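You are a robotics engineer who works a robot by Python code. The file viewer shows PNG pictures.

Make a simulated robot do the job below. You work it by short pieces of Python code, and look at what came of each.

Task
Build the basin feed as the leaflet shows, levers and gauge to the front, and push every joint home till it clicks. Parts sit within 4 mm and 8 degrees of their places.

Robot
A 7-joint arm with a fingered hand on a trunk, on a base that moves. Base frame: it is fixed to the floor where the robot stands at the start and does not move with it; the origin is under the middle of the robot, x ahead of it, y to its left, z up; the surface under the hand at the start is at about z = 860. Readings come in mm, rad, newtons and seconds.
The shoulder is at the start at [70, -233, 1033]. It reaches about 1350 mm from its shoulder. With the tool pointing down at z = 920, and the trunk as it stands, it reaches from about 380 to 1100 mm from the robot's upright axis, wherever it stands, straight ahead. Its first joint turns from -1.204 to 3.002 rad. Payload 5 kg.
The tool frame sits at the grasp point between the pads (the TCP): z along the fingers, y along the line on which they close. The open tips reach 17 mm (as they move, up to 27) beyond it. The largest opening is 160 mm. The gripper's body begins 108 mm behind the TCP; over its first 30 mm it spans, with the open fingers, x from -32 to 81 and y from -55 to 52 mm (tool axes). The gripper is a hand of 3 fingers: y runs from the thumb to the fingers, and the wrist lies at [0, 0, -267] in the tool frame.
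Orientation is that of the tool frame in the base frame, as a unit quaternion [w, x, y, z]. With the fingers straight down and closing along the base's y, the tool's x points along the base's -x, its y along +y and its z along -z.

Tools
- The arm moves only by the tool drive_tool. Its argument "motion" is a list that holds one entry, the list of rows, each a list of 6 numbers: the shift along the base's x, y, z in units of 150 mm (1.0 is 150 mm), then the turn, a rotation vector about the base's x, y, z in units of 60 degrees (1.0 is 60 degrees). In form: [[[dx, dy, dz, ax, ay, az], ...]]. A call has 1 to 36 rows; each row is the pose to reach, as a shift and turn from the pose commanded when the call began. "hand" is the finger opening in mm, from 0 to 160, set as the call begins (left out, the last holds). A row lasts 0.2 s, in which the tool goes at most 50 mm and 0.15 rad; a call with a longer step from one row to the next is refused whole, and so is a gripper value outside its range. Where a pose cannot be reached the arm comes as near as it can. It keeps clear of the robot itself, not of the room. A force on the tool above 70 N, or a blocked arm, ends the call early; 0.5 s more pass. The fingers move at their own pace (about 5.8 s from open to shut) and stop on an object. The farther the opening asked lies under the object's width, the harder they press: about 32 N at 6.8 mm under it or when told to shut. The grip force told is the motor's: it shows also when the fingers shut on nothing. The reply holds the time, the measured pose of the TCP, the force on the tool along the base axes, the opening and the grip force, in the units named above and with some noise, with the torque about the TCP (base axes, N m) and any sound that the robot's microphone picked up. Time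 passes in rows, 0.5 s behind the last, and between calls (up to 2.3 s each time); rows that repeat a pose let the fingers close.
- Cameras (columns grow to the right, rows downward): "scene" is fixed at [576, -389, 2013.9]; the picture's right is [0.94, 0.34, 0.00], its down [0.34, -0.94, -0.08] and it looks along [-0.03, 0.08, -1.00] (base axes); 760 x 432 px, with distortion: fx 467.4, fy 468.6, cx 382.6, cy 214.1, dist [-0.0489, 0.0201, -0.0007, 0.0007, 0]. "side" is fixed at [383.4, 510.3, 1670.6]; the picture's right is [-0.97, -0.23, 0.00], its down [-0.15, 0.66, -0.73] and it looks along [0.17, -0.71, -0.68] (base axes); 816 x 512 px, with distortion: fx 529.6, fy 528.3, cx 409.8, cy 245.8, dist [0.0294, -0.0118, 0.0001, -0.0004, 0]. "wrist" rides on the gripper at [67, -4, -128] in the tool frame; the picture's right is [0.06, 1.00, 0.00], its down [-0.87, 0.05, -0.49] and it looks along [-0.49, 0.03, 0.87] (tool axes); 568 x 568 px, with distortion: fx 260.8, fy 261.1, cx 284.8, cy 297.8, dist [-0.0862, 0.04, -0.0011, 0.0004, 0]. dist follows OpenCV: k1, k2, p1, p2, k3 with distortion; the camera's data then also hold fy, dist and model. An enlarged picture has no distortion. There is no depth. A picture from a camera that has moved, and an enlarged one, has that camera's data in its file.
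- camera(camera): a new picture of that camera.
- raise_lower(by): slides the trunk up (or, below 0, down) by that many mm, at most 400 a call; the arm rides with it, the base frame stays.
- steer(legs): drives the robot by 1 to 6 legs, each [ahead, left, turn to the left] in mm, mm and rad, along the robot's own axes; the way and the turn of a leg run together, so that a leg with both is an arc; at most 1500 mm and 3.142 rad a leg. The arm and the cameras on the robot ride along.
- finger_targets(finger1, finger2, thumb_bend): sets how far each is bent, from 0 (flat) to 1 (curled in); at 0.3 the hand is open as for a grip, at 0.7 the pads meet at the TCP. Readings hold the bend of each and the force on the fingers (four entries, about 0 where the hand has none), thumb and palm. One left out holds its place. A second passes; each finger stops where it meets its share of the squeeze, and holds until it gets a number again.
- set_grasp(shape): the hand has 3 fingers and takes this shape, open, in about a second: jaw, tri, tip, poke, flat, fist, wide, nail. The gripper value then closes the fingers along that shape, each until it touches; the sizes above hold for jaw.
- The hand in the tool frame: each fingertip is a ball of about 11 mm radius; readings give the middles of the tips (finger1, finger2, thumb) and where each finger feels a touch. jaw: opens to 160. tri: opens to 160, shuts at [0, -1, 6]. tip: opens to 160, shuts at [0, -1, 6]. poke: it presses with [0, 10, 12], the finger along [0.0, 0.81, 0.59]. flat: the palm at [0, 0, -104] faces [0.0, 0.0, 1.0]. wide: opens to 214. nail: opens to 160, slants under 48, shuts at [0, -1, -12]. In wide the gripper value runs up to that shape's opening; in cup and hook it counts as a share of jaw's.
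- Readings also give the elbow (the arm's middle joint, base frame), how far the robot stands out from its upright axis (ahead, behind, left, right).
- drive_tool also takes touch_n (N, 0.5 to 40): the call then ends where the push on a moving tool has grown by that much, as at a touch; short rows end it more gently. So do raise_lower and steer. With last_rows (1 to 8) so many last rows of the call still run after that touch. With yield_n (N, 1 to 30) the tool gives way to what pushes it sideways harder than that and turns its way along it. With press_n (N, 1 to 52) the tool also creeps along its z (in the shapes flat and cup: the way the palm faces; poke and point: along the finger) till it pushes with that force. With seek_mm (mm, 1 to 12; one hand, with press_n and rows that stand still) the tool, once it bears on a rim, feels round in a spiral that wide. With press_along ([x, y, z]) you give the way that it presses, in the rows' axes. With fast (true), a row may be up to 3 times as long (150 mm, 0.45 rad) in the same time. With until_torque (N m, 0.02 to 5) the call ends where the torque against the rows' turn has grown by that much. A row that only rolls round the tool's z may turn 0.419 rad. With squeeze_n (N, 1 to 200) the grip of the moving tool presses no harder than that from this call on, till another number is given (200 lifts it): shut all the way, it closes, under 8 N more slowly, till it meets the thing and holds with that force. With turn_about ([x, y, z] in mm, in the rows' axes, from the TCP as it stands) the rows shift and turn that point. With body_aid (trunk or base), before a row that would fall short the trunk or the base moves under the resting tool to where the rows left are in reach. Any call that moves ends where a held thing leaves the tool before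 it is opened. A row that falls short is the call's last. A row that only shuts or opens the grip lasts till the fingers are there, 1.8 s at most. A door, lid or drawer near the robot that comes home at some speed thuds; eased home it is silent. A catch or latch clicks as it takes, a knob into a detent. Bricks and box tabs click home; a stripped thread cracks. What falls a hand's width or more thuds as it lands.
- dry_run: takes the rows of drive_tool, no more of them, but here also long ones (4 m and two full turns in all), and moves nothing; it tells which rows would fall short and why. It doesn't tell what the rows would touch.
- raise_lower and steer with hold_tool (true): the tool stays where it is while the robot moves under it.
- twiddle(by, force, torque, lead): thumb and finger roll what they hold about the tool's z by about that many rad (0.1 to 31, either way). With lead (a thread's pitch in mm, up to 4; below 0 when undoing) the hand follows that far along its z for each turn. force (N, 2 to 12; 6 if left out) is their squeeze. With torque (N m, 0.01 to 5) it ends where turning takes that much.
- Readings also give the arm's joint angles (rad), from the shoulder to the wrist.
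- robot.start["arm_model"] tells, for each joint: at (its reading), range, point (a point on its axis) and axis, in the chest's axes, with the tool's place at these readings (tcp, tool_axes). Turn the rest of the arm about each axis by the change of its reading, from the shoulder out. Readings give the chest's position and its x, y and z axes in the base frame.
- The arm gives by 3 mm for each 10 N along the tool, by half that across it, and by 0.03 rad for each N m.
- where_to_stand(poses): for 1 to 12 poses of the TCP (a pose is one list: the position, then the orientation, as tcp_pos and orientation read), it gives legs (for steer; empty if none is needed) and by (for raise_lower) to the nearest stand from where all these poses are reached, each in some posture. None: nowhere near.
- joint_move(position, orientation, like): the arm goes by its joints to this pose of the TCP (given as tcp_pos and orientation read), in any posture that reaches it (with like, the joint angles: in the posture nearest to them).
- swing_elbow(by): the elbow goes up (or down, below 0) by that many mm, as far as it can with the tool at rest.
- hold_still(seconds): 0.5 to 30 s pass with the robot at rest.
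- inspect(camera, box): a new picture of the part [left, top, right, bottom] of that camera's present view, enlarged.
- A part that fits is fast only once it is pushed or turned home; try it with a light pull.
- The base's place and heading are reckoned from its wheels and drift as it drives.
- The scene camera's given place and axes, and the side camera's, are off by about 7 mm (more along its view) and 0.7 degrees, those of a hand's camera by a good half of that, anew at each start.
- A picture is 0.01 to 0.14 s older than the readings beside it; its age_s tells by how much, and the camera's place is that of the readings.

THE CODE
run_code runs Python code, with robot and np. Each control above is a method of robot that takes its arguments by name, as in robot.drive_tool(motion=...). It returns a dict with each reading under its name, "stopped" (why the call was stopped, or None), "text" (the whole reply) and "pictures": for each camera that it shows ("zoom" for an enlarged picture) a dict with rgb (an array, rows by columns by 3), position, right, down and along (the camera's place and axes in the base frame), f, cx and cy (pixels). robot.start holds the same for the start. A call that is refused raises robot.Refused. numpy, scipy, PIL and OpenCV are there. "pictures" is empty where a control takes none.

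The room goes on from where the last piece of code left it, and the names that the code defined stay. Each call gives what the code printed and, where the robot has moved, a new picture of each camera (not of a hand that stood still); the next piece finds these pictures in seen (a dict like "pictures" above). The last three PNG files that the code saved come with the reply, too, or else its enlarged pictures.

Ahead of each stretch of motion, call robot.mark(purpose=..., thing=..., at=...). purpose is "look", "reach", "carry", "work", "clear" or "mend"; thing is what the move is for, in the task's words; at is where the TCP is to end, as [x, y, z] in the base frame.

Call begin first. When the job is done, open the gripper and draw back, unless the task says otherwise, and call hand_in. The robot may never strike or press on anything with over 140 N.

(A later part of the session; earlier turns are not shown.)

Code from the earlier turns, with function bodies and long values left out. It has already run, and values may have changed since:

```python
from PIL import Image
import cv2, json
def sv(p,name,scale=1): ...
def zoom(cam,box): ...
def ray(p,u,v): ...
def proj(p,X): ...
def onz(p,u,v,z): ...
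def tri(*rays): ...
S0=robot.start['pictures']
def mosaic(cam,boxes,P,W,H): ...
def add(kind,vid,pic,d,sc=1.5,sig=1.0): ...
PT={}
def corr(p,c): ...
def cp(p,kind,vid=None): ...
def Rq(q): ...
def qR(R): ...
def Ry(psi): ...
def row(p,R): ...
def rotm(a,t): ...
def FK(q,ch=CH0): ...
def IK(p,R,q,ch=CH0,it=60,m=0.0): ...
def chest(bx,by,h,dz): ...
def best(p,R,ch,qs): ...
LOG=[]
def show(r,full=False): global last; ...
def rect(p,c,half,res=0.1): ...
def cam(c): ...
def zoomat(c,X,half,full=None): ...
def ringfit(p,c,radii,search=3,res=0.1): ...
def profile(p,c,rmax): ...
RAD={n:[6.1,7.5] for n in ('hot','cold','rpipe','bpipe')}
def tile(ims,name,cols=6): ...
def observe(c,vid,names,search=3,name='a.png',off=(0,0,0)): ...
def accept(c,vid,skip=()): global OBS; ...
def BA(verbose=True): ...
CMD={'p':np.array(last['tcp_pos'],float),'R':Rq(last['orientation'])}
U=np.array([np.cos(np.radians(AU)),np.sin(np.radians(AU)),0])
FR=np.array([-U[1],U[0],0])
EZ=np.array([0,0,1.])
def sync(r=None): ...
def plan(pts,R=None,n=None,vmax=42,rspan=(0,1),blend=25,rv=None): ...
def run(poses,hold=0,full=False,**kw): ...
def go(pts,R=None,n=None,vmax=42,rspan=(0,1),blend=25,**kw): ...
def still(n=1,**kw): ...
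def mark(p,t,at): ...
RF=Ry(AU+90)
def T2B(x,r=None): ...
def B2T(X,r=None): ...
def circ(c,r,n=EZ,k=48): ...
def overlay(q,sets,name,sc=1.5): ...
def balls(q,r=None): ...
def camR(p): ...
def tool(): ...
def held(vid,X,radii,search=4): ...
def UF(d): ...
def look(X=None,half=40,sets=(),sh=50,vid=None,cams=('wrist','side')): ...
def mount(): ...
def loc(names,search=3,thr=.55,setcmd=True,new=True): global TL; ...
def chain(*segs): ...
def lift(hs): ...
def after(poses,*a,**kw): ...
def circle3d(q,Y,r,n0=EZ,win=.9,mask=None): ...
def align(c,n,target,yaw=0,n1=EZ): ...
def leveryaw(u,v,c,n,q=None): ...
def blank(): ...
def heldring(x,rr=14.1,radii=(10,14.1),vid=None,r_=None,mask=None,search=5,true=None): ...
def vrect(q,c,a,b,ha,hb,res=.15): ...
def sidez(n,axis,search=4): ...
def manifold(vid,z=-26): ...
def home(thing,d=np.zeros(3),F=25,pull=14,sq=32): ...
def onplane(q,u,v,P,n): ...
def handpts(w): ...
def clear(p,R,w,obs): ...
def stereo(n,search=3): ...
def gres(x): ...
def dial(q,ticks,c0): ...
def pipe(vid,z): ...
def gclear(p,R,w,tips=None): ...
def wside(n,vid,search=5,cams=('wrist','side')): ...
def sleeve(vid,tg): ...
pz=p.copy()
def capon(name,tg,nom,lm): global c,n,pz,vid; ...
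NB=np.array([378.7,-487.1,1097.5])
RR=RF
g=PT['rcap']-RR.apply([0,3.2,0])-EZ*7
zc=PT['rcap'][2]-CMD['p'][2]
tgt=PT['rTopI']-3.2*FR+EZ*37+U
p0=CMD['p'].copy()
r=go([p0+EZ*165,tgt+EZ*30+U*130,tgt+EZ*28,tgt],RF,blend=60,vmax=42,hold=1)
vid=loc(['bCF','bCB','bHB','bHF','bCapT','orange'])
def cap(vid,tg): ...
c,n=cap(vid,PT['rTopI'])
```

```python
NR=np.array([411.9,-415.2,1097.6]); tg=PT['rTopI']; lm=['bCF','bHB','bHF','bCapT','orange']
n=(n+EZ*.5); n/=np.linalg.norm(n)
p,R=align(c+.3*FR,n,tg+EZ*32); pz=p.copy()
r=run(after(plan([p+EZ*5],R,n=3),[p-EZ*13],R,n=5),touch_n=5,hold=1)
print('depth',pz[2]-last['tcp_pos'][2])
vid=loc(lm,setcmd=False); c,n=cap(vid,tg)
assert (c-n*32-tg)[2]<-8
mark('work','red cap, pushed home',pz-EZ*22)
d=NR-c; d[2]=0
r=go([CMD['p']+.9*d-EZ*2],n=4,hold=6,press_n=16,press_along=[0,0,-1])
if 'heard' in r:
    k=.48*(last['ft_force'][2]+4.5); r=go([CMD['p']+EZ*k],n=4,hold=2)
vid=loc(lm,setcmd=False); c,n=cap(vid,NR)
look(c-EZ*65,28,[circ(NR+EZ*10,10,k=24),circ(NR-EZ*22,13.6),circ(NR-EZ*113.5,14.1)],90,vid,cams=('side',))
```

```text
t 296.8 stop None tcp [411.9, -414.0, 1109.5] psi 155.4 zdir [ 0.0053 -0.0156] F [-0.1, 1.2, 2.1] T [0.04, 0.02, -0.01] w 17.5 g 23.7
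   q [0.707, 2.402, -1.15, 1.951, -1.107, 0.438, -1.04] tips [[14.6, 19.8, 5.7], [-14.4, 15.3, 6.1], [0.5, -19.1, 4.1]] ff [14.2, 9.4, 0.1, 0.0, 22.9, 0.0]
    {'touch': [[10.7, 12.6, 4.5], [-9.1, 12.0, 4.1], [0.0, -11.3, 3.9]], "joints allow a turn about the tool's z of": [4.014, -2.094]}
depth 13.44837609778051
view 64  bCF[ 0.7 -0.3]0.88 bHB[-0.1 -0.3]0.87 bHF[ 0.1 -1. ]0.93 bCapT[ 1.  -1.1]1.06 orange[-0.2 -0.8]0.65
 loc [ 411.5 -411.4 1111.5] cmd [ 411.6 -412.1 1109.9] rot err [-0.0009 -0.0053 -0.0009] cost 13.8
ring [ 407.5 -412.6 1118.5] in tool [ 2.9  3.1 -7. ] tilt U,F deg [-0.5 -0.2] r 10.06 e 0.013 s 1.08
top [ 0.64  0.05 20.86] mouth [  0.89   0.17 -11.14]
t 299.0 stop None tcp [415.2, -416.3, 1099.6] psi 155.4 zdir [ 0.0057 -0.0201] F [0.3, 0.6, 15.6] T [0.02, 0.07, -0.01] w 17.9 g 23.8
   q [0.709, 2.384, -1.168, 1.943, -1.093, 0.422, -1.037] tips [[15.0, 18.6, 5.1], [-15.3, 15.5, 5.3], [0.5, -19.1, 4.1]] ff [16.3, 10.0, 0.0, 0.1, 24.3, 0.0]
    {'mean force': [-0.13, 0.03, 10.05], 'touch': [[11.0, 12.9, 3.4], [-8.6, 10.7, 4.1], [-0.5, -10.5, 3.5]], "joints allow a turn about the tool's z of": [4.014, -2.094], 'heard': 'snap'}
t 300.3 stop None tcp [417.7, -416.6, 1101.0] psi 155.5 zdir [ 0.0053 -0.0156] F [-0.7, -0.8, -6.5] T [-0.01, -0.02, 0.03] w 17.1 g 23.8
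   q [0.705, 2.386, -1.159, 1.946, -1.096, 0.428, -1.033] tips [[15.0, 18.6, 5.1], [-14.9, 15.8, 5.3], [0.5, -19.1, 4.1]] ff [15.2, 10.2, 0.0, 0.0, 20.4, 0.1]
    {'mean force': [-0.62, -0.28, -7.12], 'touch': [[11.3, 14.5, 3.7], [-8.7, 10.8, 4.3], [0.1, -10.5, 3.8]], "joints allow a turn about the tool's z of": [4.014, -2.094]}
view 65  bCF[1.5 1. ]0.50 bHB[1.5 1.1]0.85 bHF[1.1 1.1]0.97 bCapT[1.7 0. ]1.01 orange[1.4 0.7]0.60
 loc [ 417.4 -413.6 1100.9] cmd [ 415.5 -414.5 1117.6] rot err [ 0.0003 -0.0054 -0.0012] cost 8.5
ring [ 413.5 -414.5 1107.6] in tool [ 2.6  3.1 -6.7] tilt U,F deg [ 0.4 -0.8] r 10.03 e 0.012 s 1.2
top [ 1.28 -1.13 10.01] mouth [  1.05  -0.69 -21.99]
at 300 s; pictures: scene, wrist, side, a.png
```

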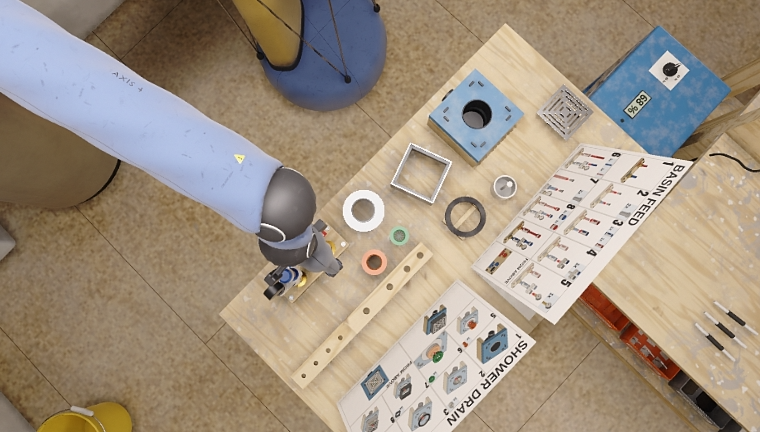

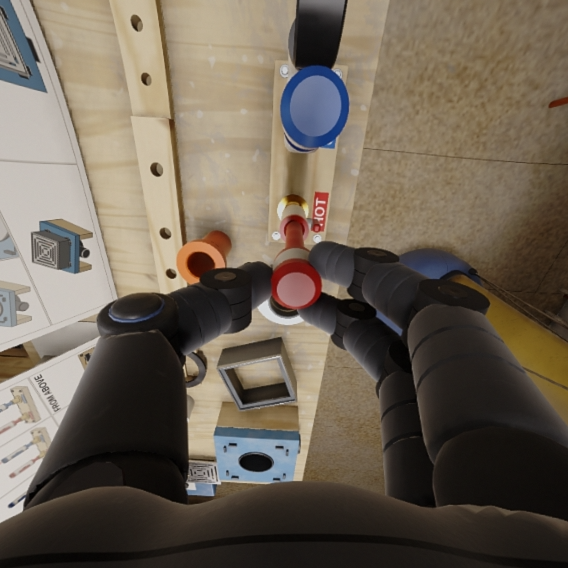

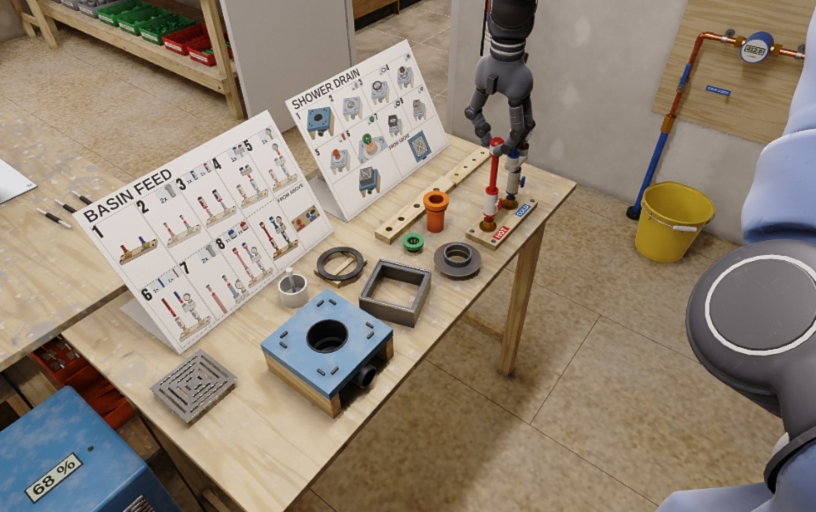

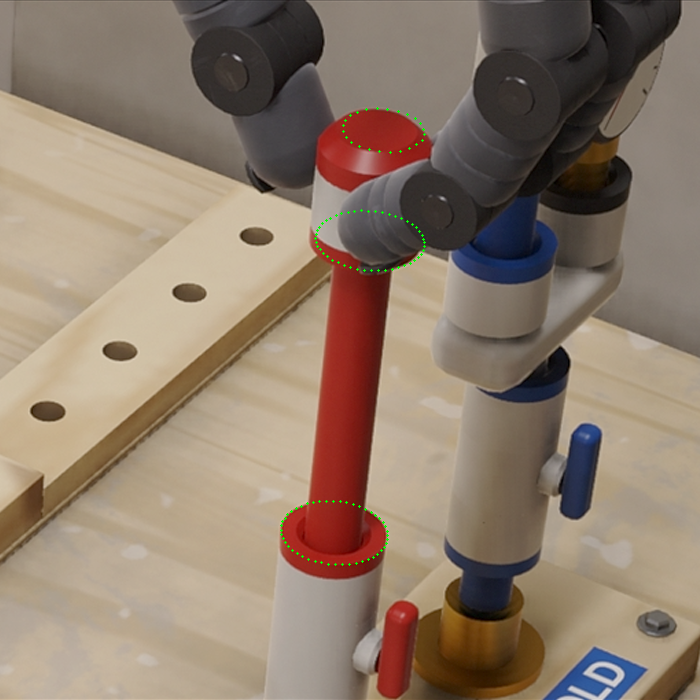

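```python
CMD['p']=TL['tcp_pos']+EZ*2
end=np.array([610,-190,1190.])
mark('clear','red cap',end)
r=go([CMD['p']+[-1.2,-.6,-2.5]],n=3,hand=50,hold=1)
assert max(last['finger forces'])<1.0
r=go([CMD['p']+EZ*85,end],RF,blend=40,hand=70)
PT['rCapT']=NR+EZ*10; RAD['rCapT']=[10.]
stereo('rCapT',6); stereo('bCapT',6)
H=np.array([*PT['hot'][:2],0]);Cc=np.array([*PT['cold'][:2],0]); G=Cc-21*U+EZ*1069
sets=[circ(H+EZ*1107.5,10,k=24),circ(H+EZ*984,14.1),circ(H+EZ*918,13.6),circ(Cc+EZ*918,13.6),circ(Cc+21*U+EZ*1107.5,10,k=24),circ(Cc+21*U+EZ*1034,14.1),circ(Cc-21*U+EZ*1034,14.1),circ(G+10*FR,19.5,FR),circ(G-10*FR,19.5,FR),[G+10.3*FR]]+[[P+23.5*FR+EZ*z for z in np.linspace(940,968,8)] for P in (H,Cc)]
look((H+Cc)/2-12*U+EZ*1010,sets=sets,sh=135,cams=('scene','side'))
a=vrect(cp(zoomat('scene',(H+Cc)/2+EZ*990,90),'scene'),(H+Cc)/2+EZ*968.3,U,FR,85,35,.14)
b=vrect(cp(zoomat('scene',Cc+EZ*1069,60),'scene'),Cc+EZ*1069,U,FR,85,25,.14)
Image.fromarray(np.vstack([a,b])).save('b.png')
```

```text
t 302.9 stop None tcp [414.1, -417.2, 1100.8] psi 155.5 zdir [ 0.0053 -0.0156] F [-0.1, 0.7, 0.2] T [0.01, -0.02, -0.04] w 51.5 g 0.0
   q [0.707, 2.389, -1.166, 1.944, -1.093, 0.428, -1.04] tips [[14.7, 35.4, 5.9], [-15.1, 36.3, 6.4], [0.4, -37.6, 3.5]] ff [0.1, 0.0, 0.1, 0.0, 0.0, 0.1]
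    {"joints allow a turn about the tool's z of": [4.014, -2.094]}
t 306.5 stop None tcp [607.3, -192.1, 1189.3] psi 155.3 zdir [ 0.0022 -0.0034] F [0.8, -0.5, 0.7] T [0.01, -0.01, 0.01] w 69.7 g 0.0
   q [0.307, 2.285, -0.473, 2.023, -1.175, 0.557, -0.55] tips [[15.1, 45.0, 6.3], [-14.7, 45.2, 5.8], [-0.5, -47.3, 3.1]] ff [0.0, 0.1, 0.1, 0.0, 0.0, 0.0]
    {"joints allow a turn about the tool's z of": [3.491, -2.443]}
rCapT [ 412.4 -415.6 1107.4] [-0.13 -0.66 -0.17] [0.0, 0.0] [1.22, 0.49]
bCapT [ 379.2 -487.8 1107.5] [-0.45 -0.71  0.01] [0.0, 0.0] [1.06, 0.42]
at 307 s; pictures: scene, wrist, side, a.png, b.png
```

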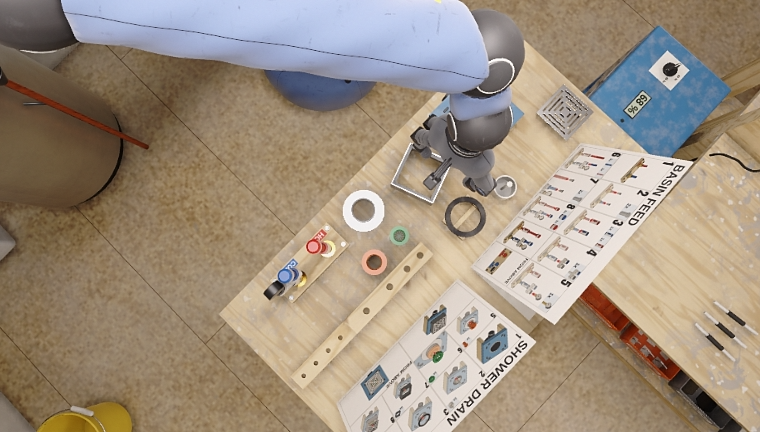

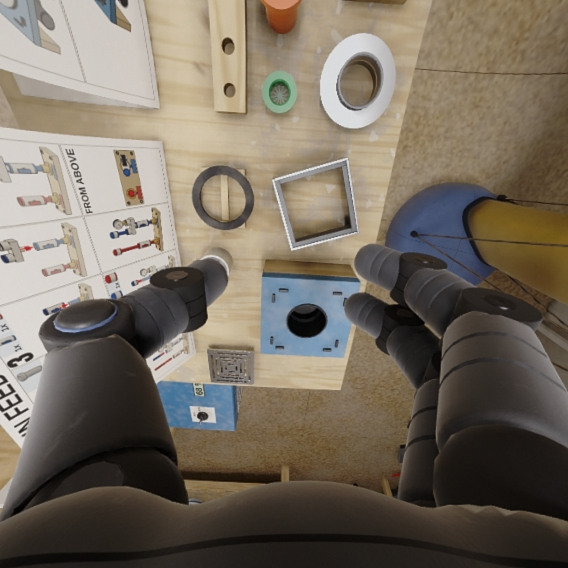

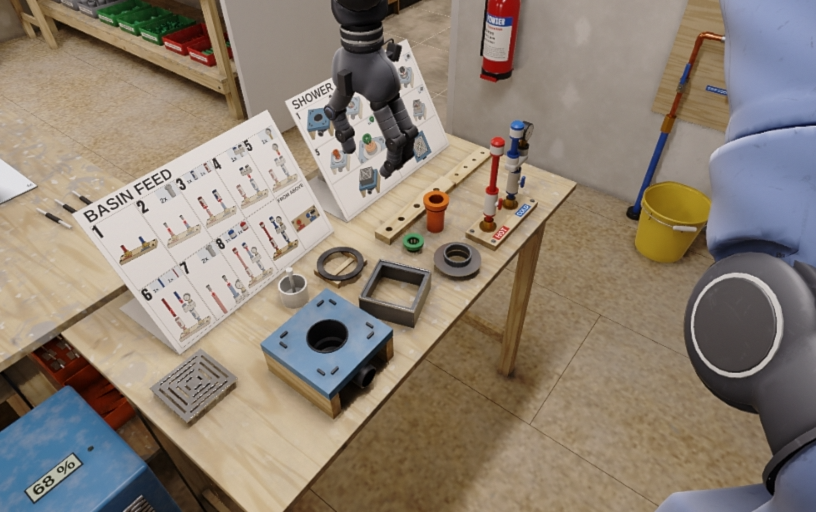

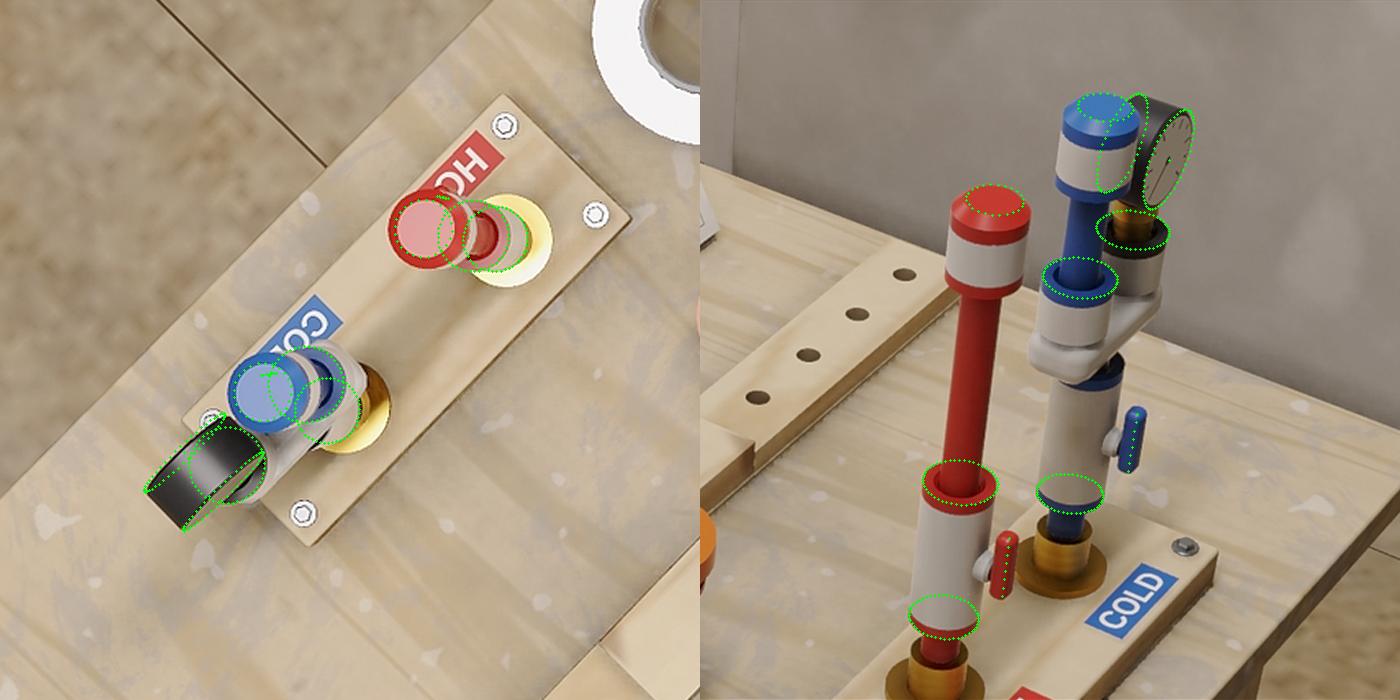

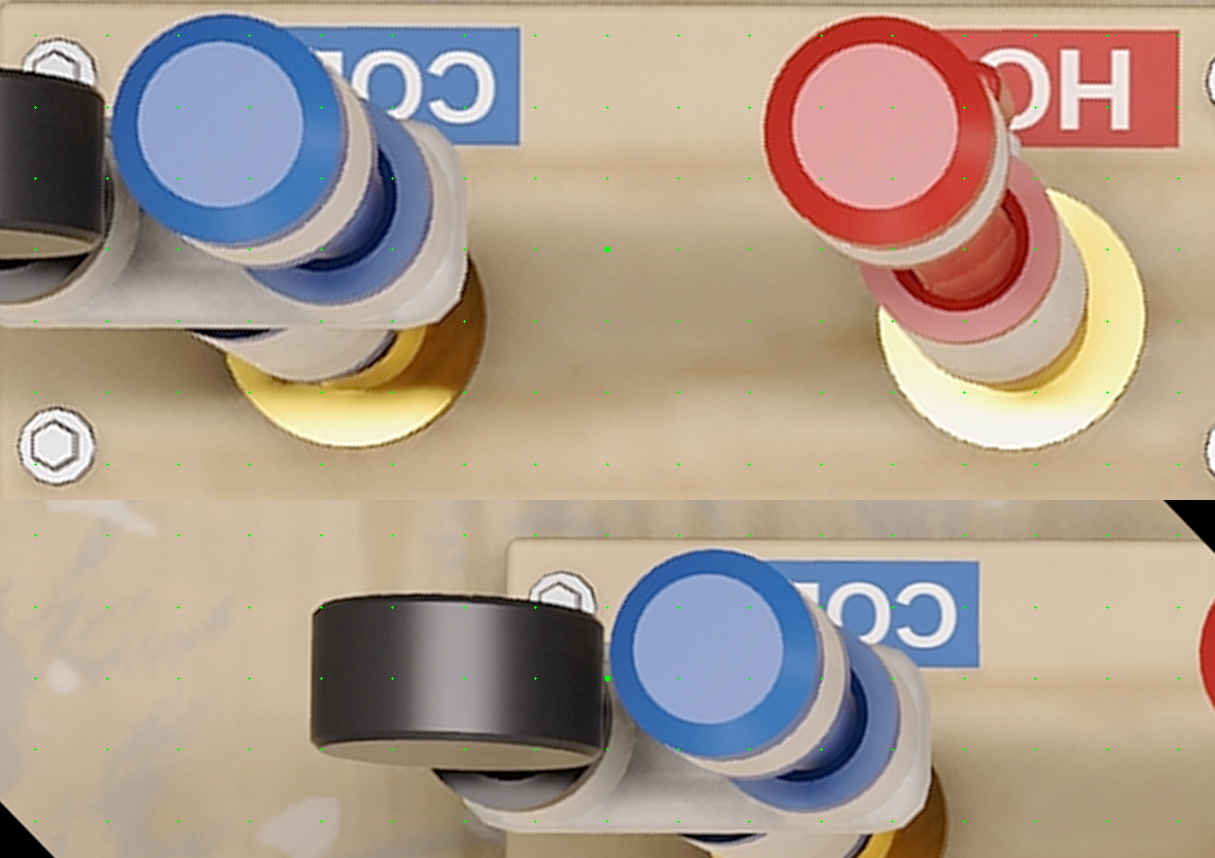

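```python
print([(r_['time'],r_['heard']) for r_ in LOG if 'heard' in r_])
stereo('orange')
ims=[]
for P in (H,Cc):
    look(P+23*FR+EZ*955,sets=[[P+23.5*(np.cos(a)*FR+np.sin(a)*U)+EZ*z for z in (968.3,940)] for a in np.radians([-8,0,8])],sh=24,cams=('side',)); ims.append(cv2.resize(np.array(Image.open('a.png')),(512,512),interpolation=cv2.INTER_AREA))
d=np.abs(cv2.GaussianBlur(cam('side')['rgb'],(3,3),0).astype(int)-cv2.GaussianBlur(S0['side']['rgb'],(3,3),0)).clip(0,85).astype(np.uint8)*3
Image.fromarray(np.hstack(ims+[d[:,60:600]])).save('a.png')
```

```text
[(72.8, 'snap'), (99.1, 'snap'), (119.7, 'snap'), (141.3, 'snap'), (163.9, 'snap'), (185.6, 'snap'), (187.4, 'pop'), (193.7, 'snap'), (273.4, 'snap'), (299.0, 'snap')]
orange [ 531.5 -407.   946.3] [ 0.02  0.   -0.04] [0.0, 0.0] [0.96, 0.67]
at 307 s; pictures: a.png
```

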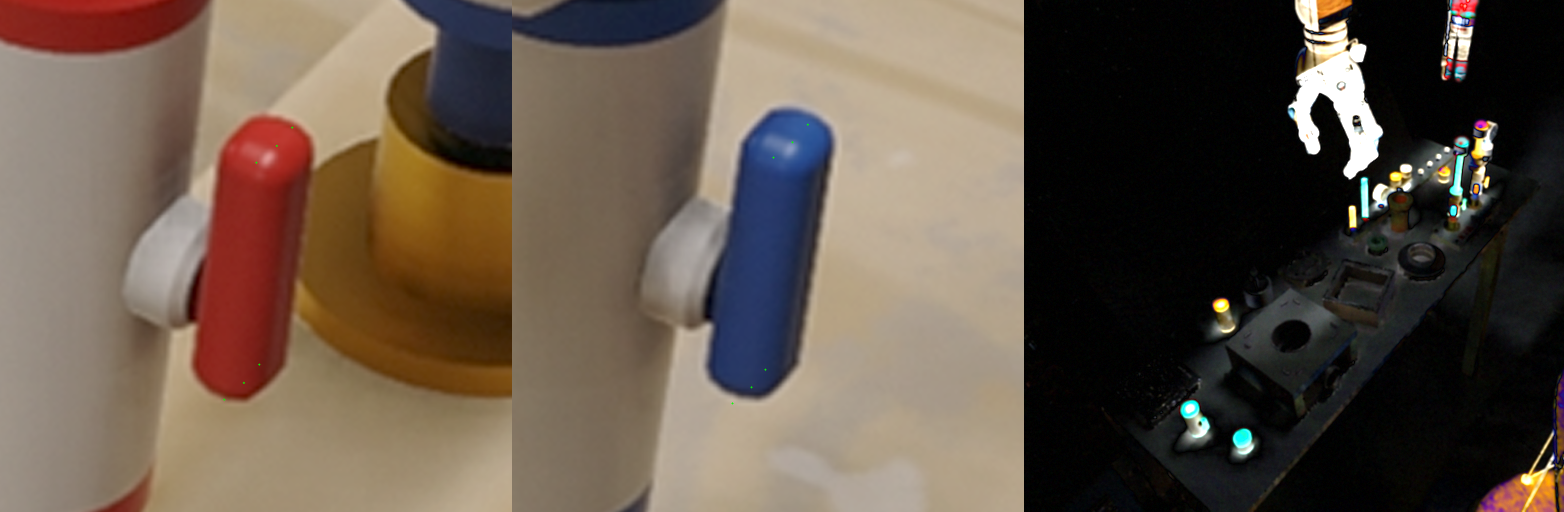

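Request:
hand_in()

```text
Handed in.
```

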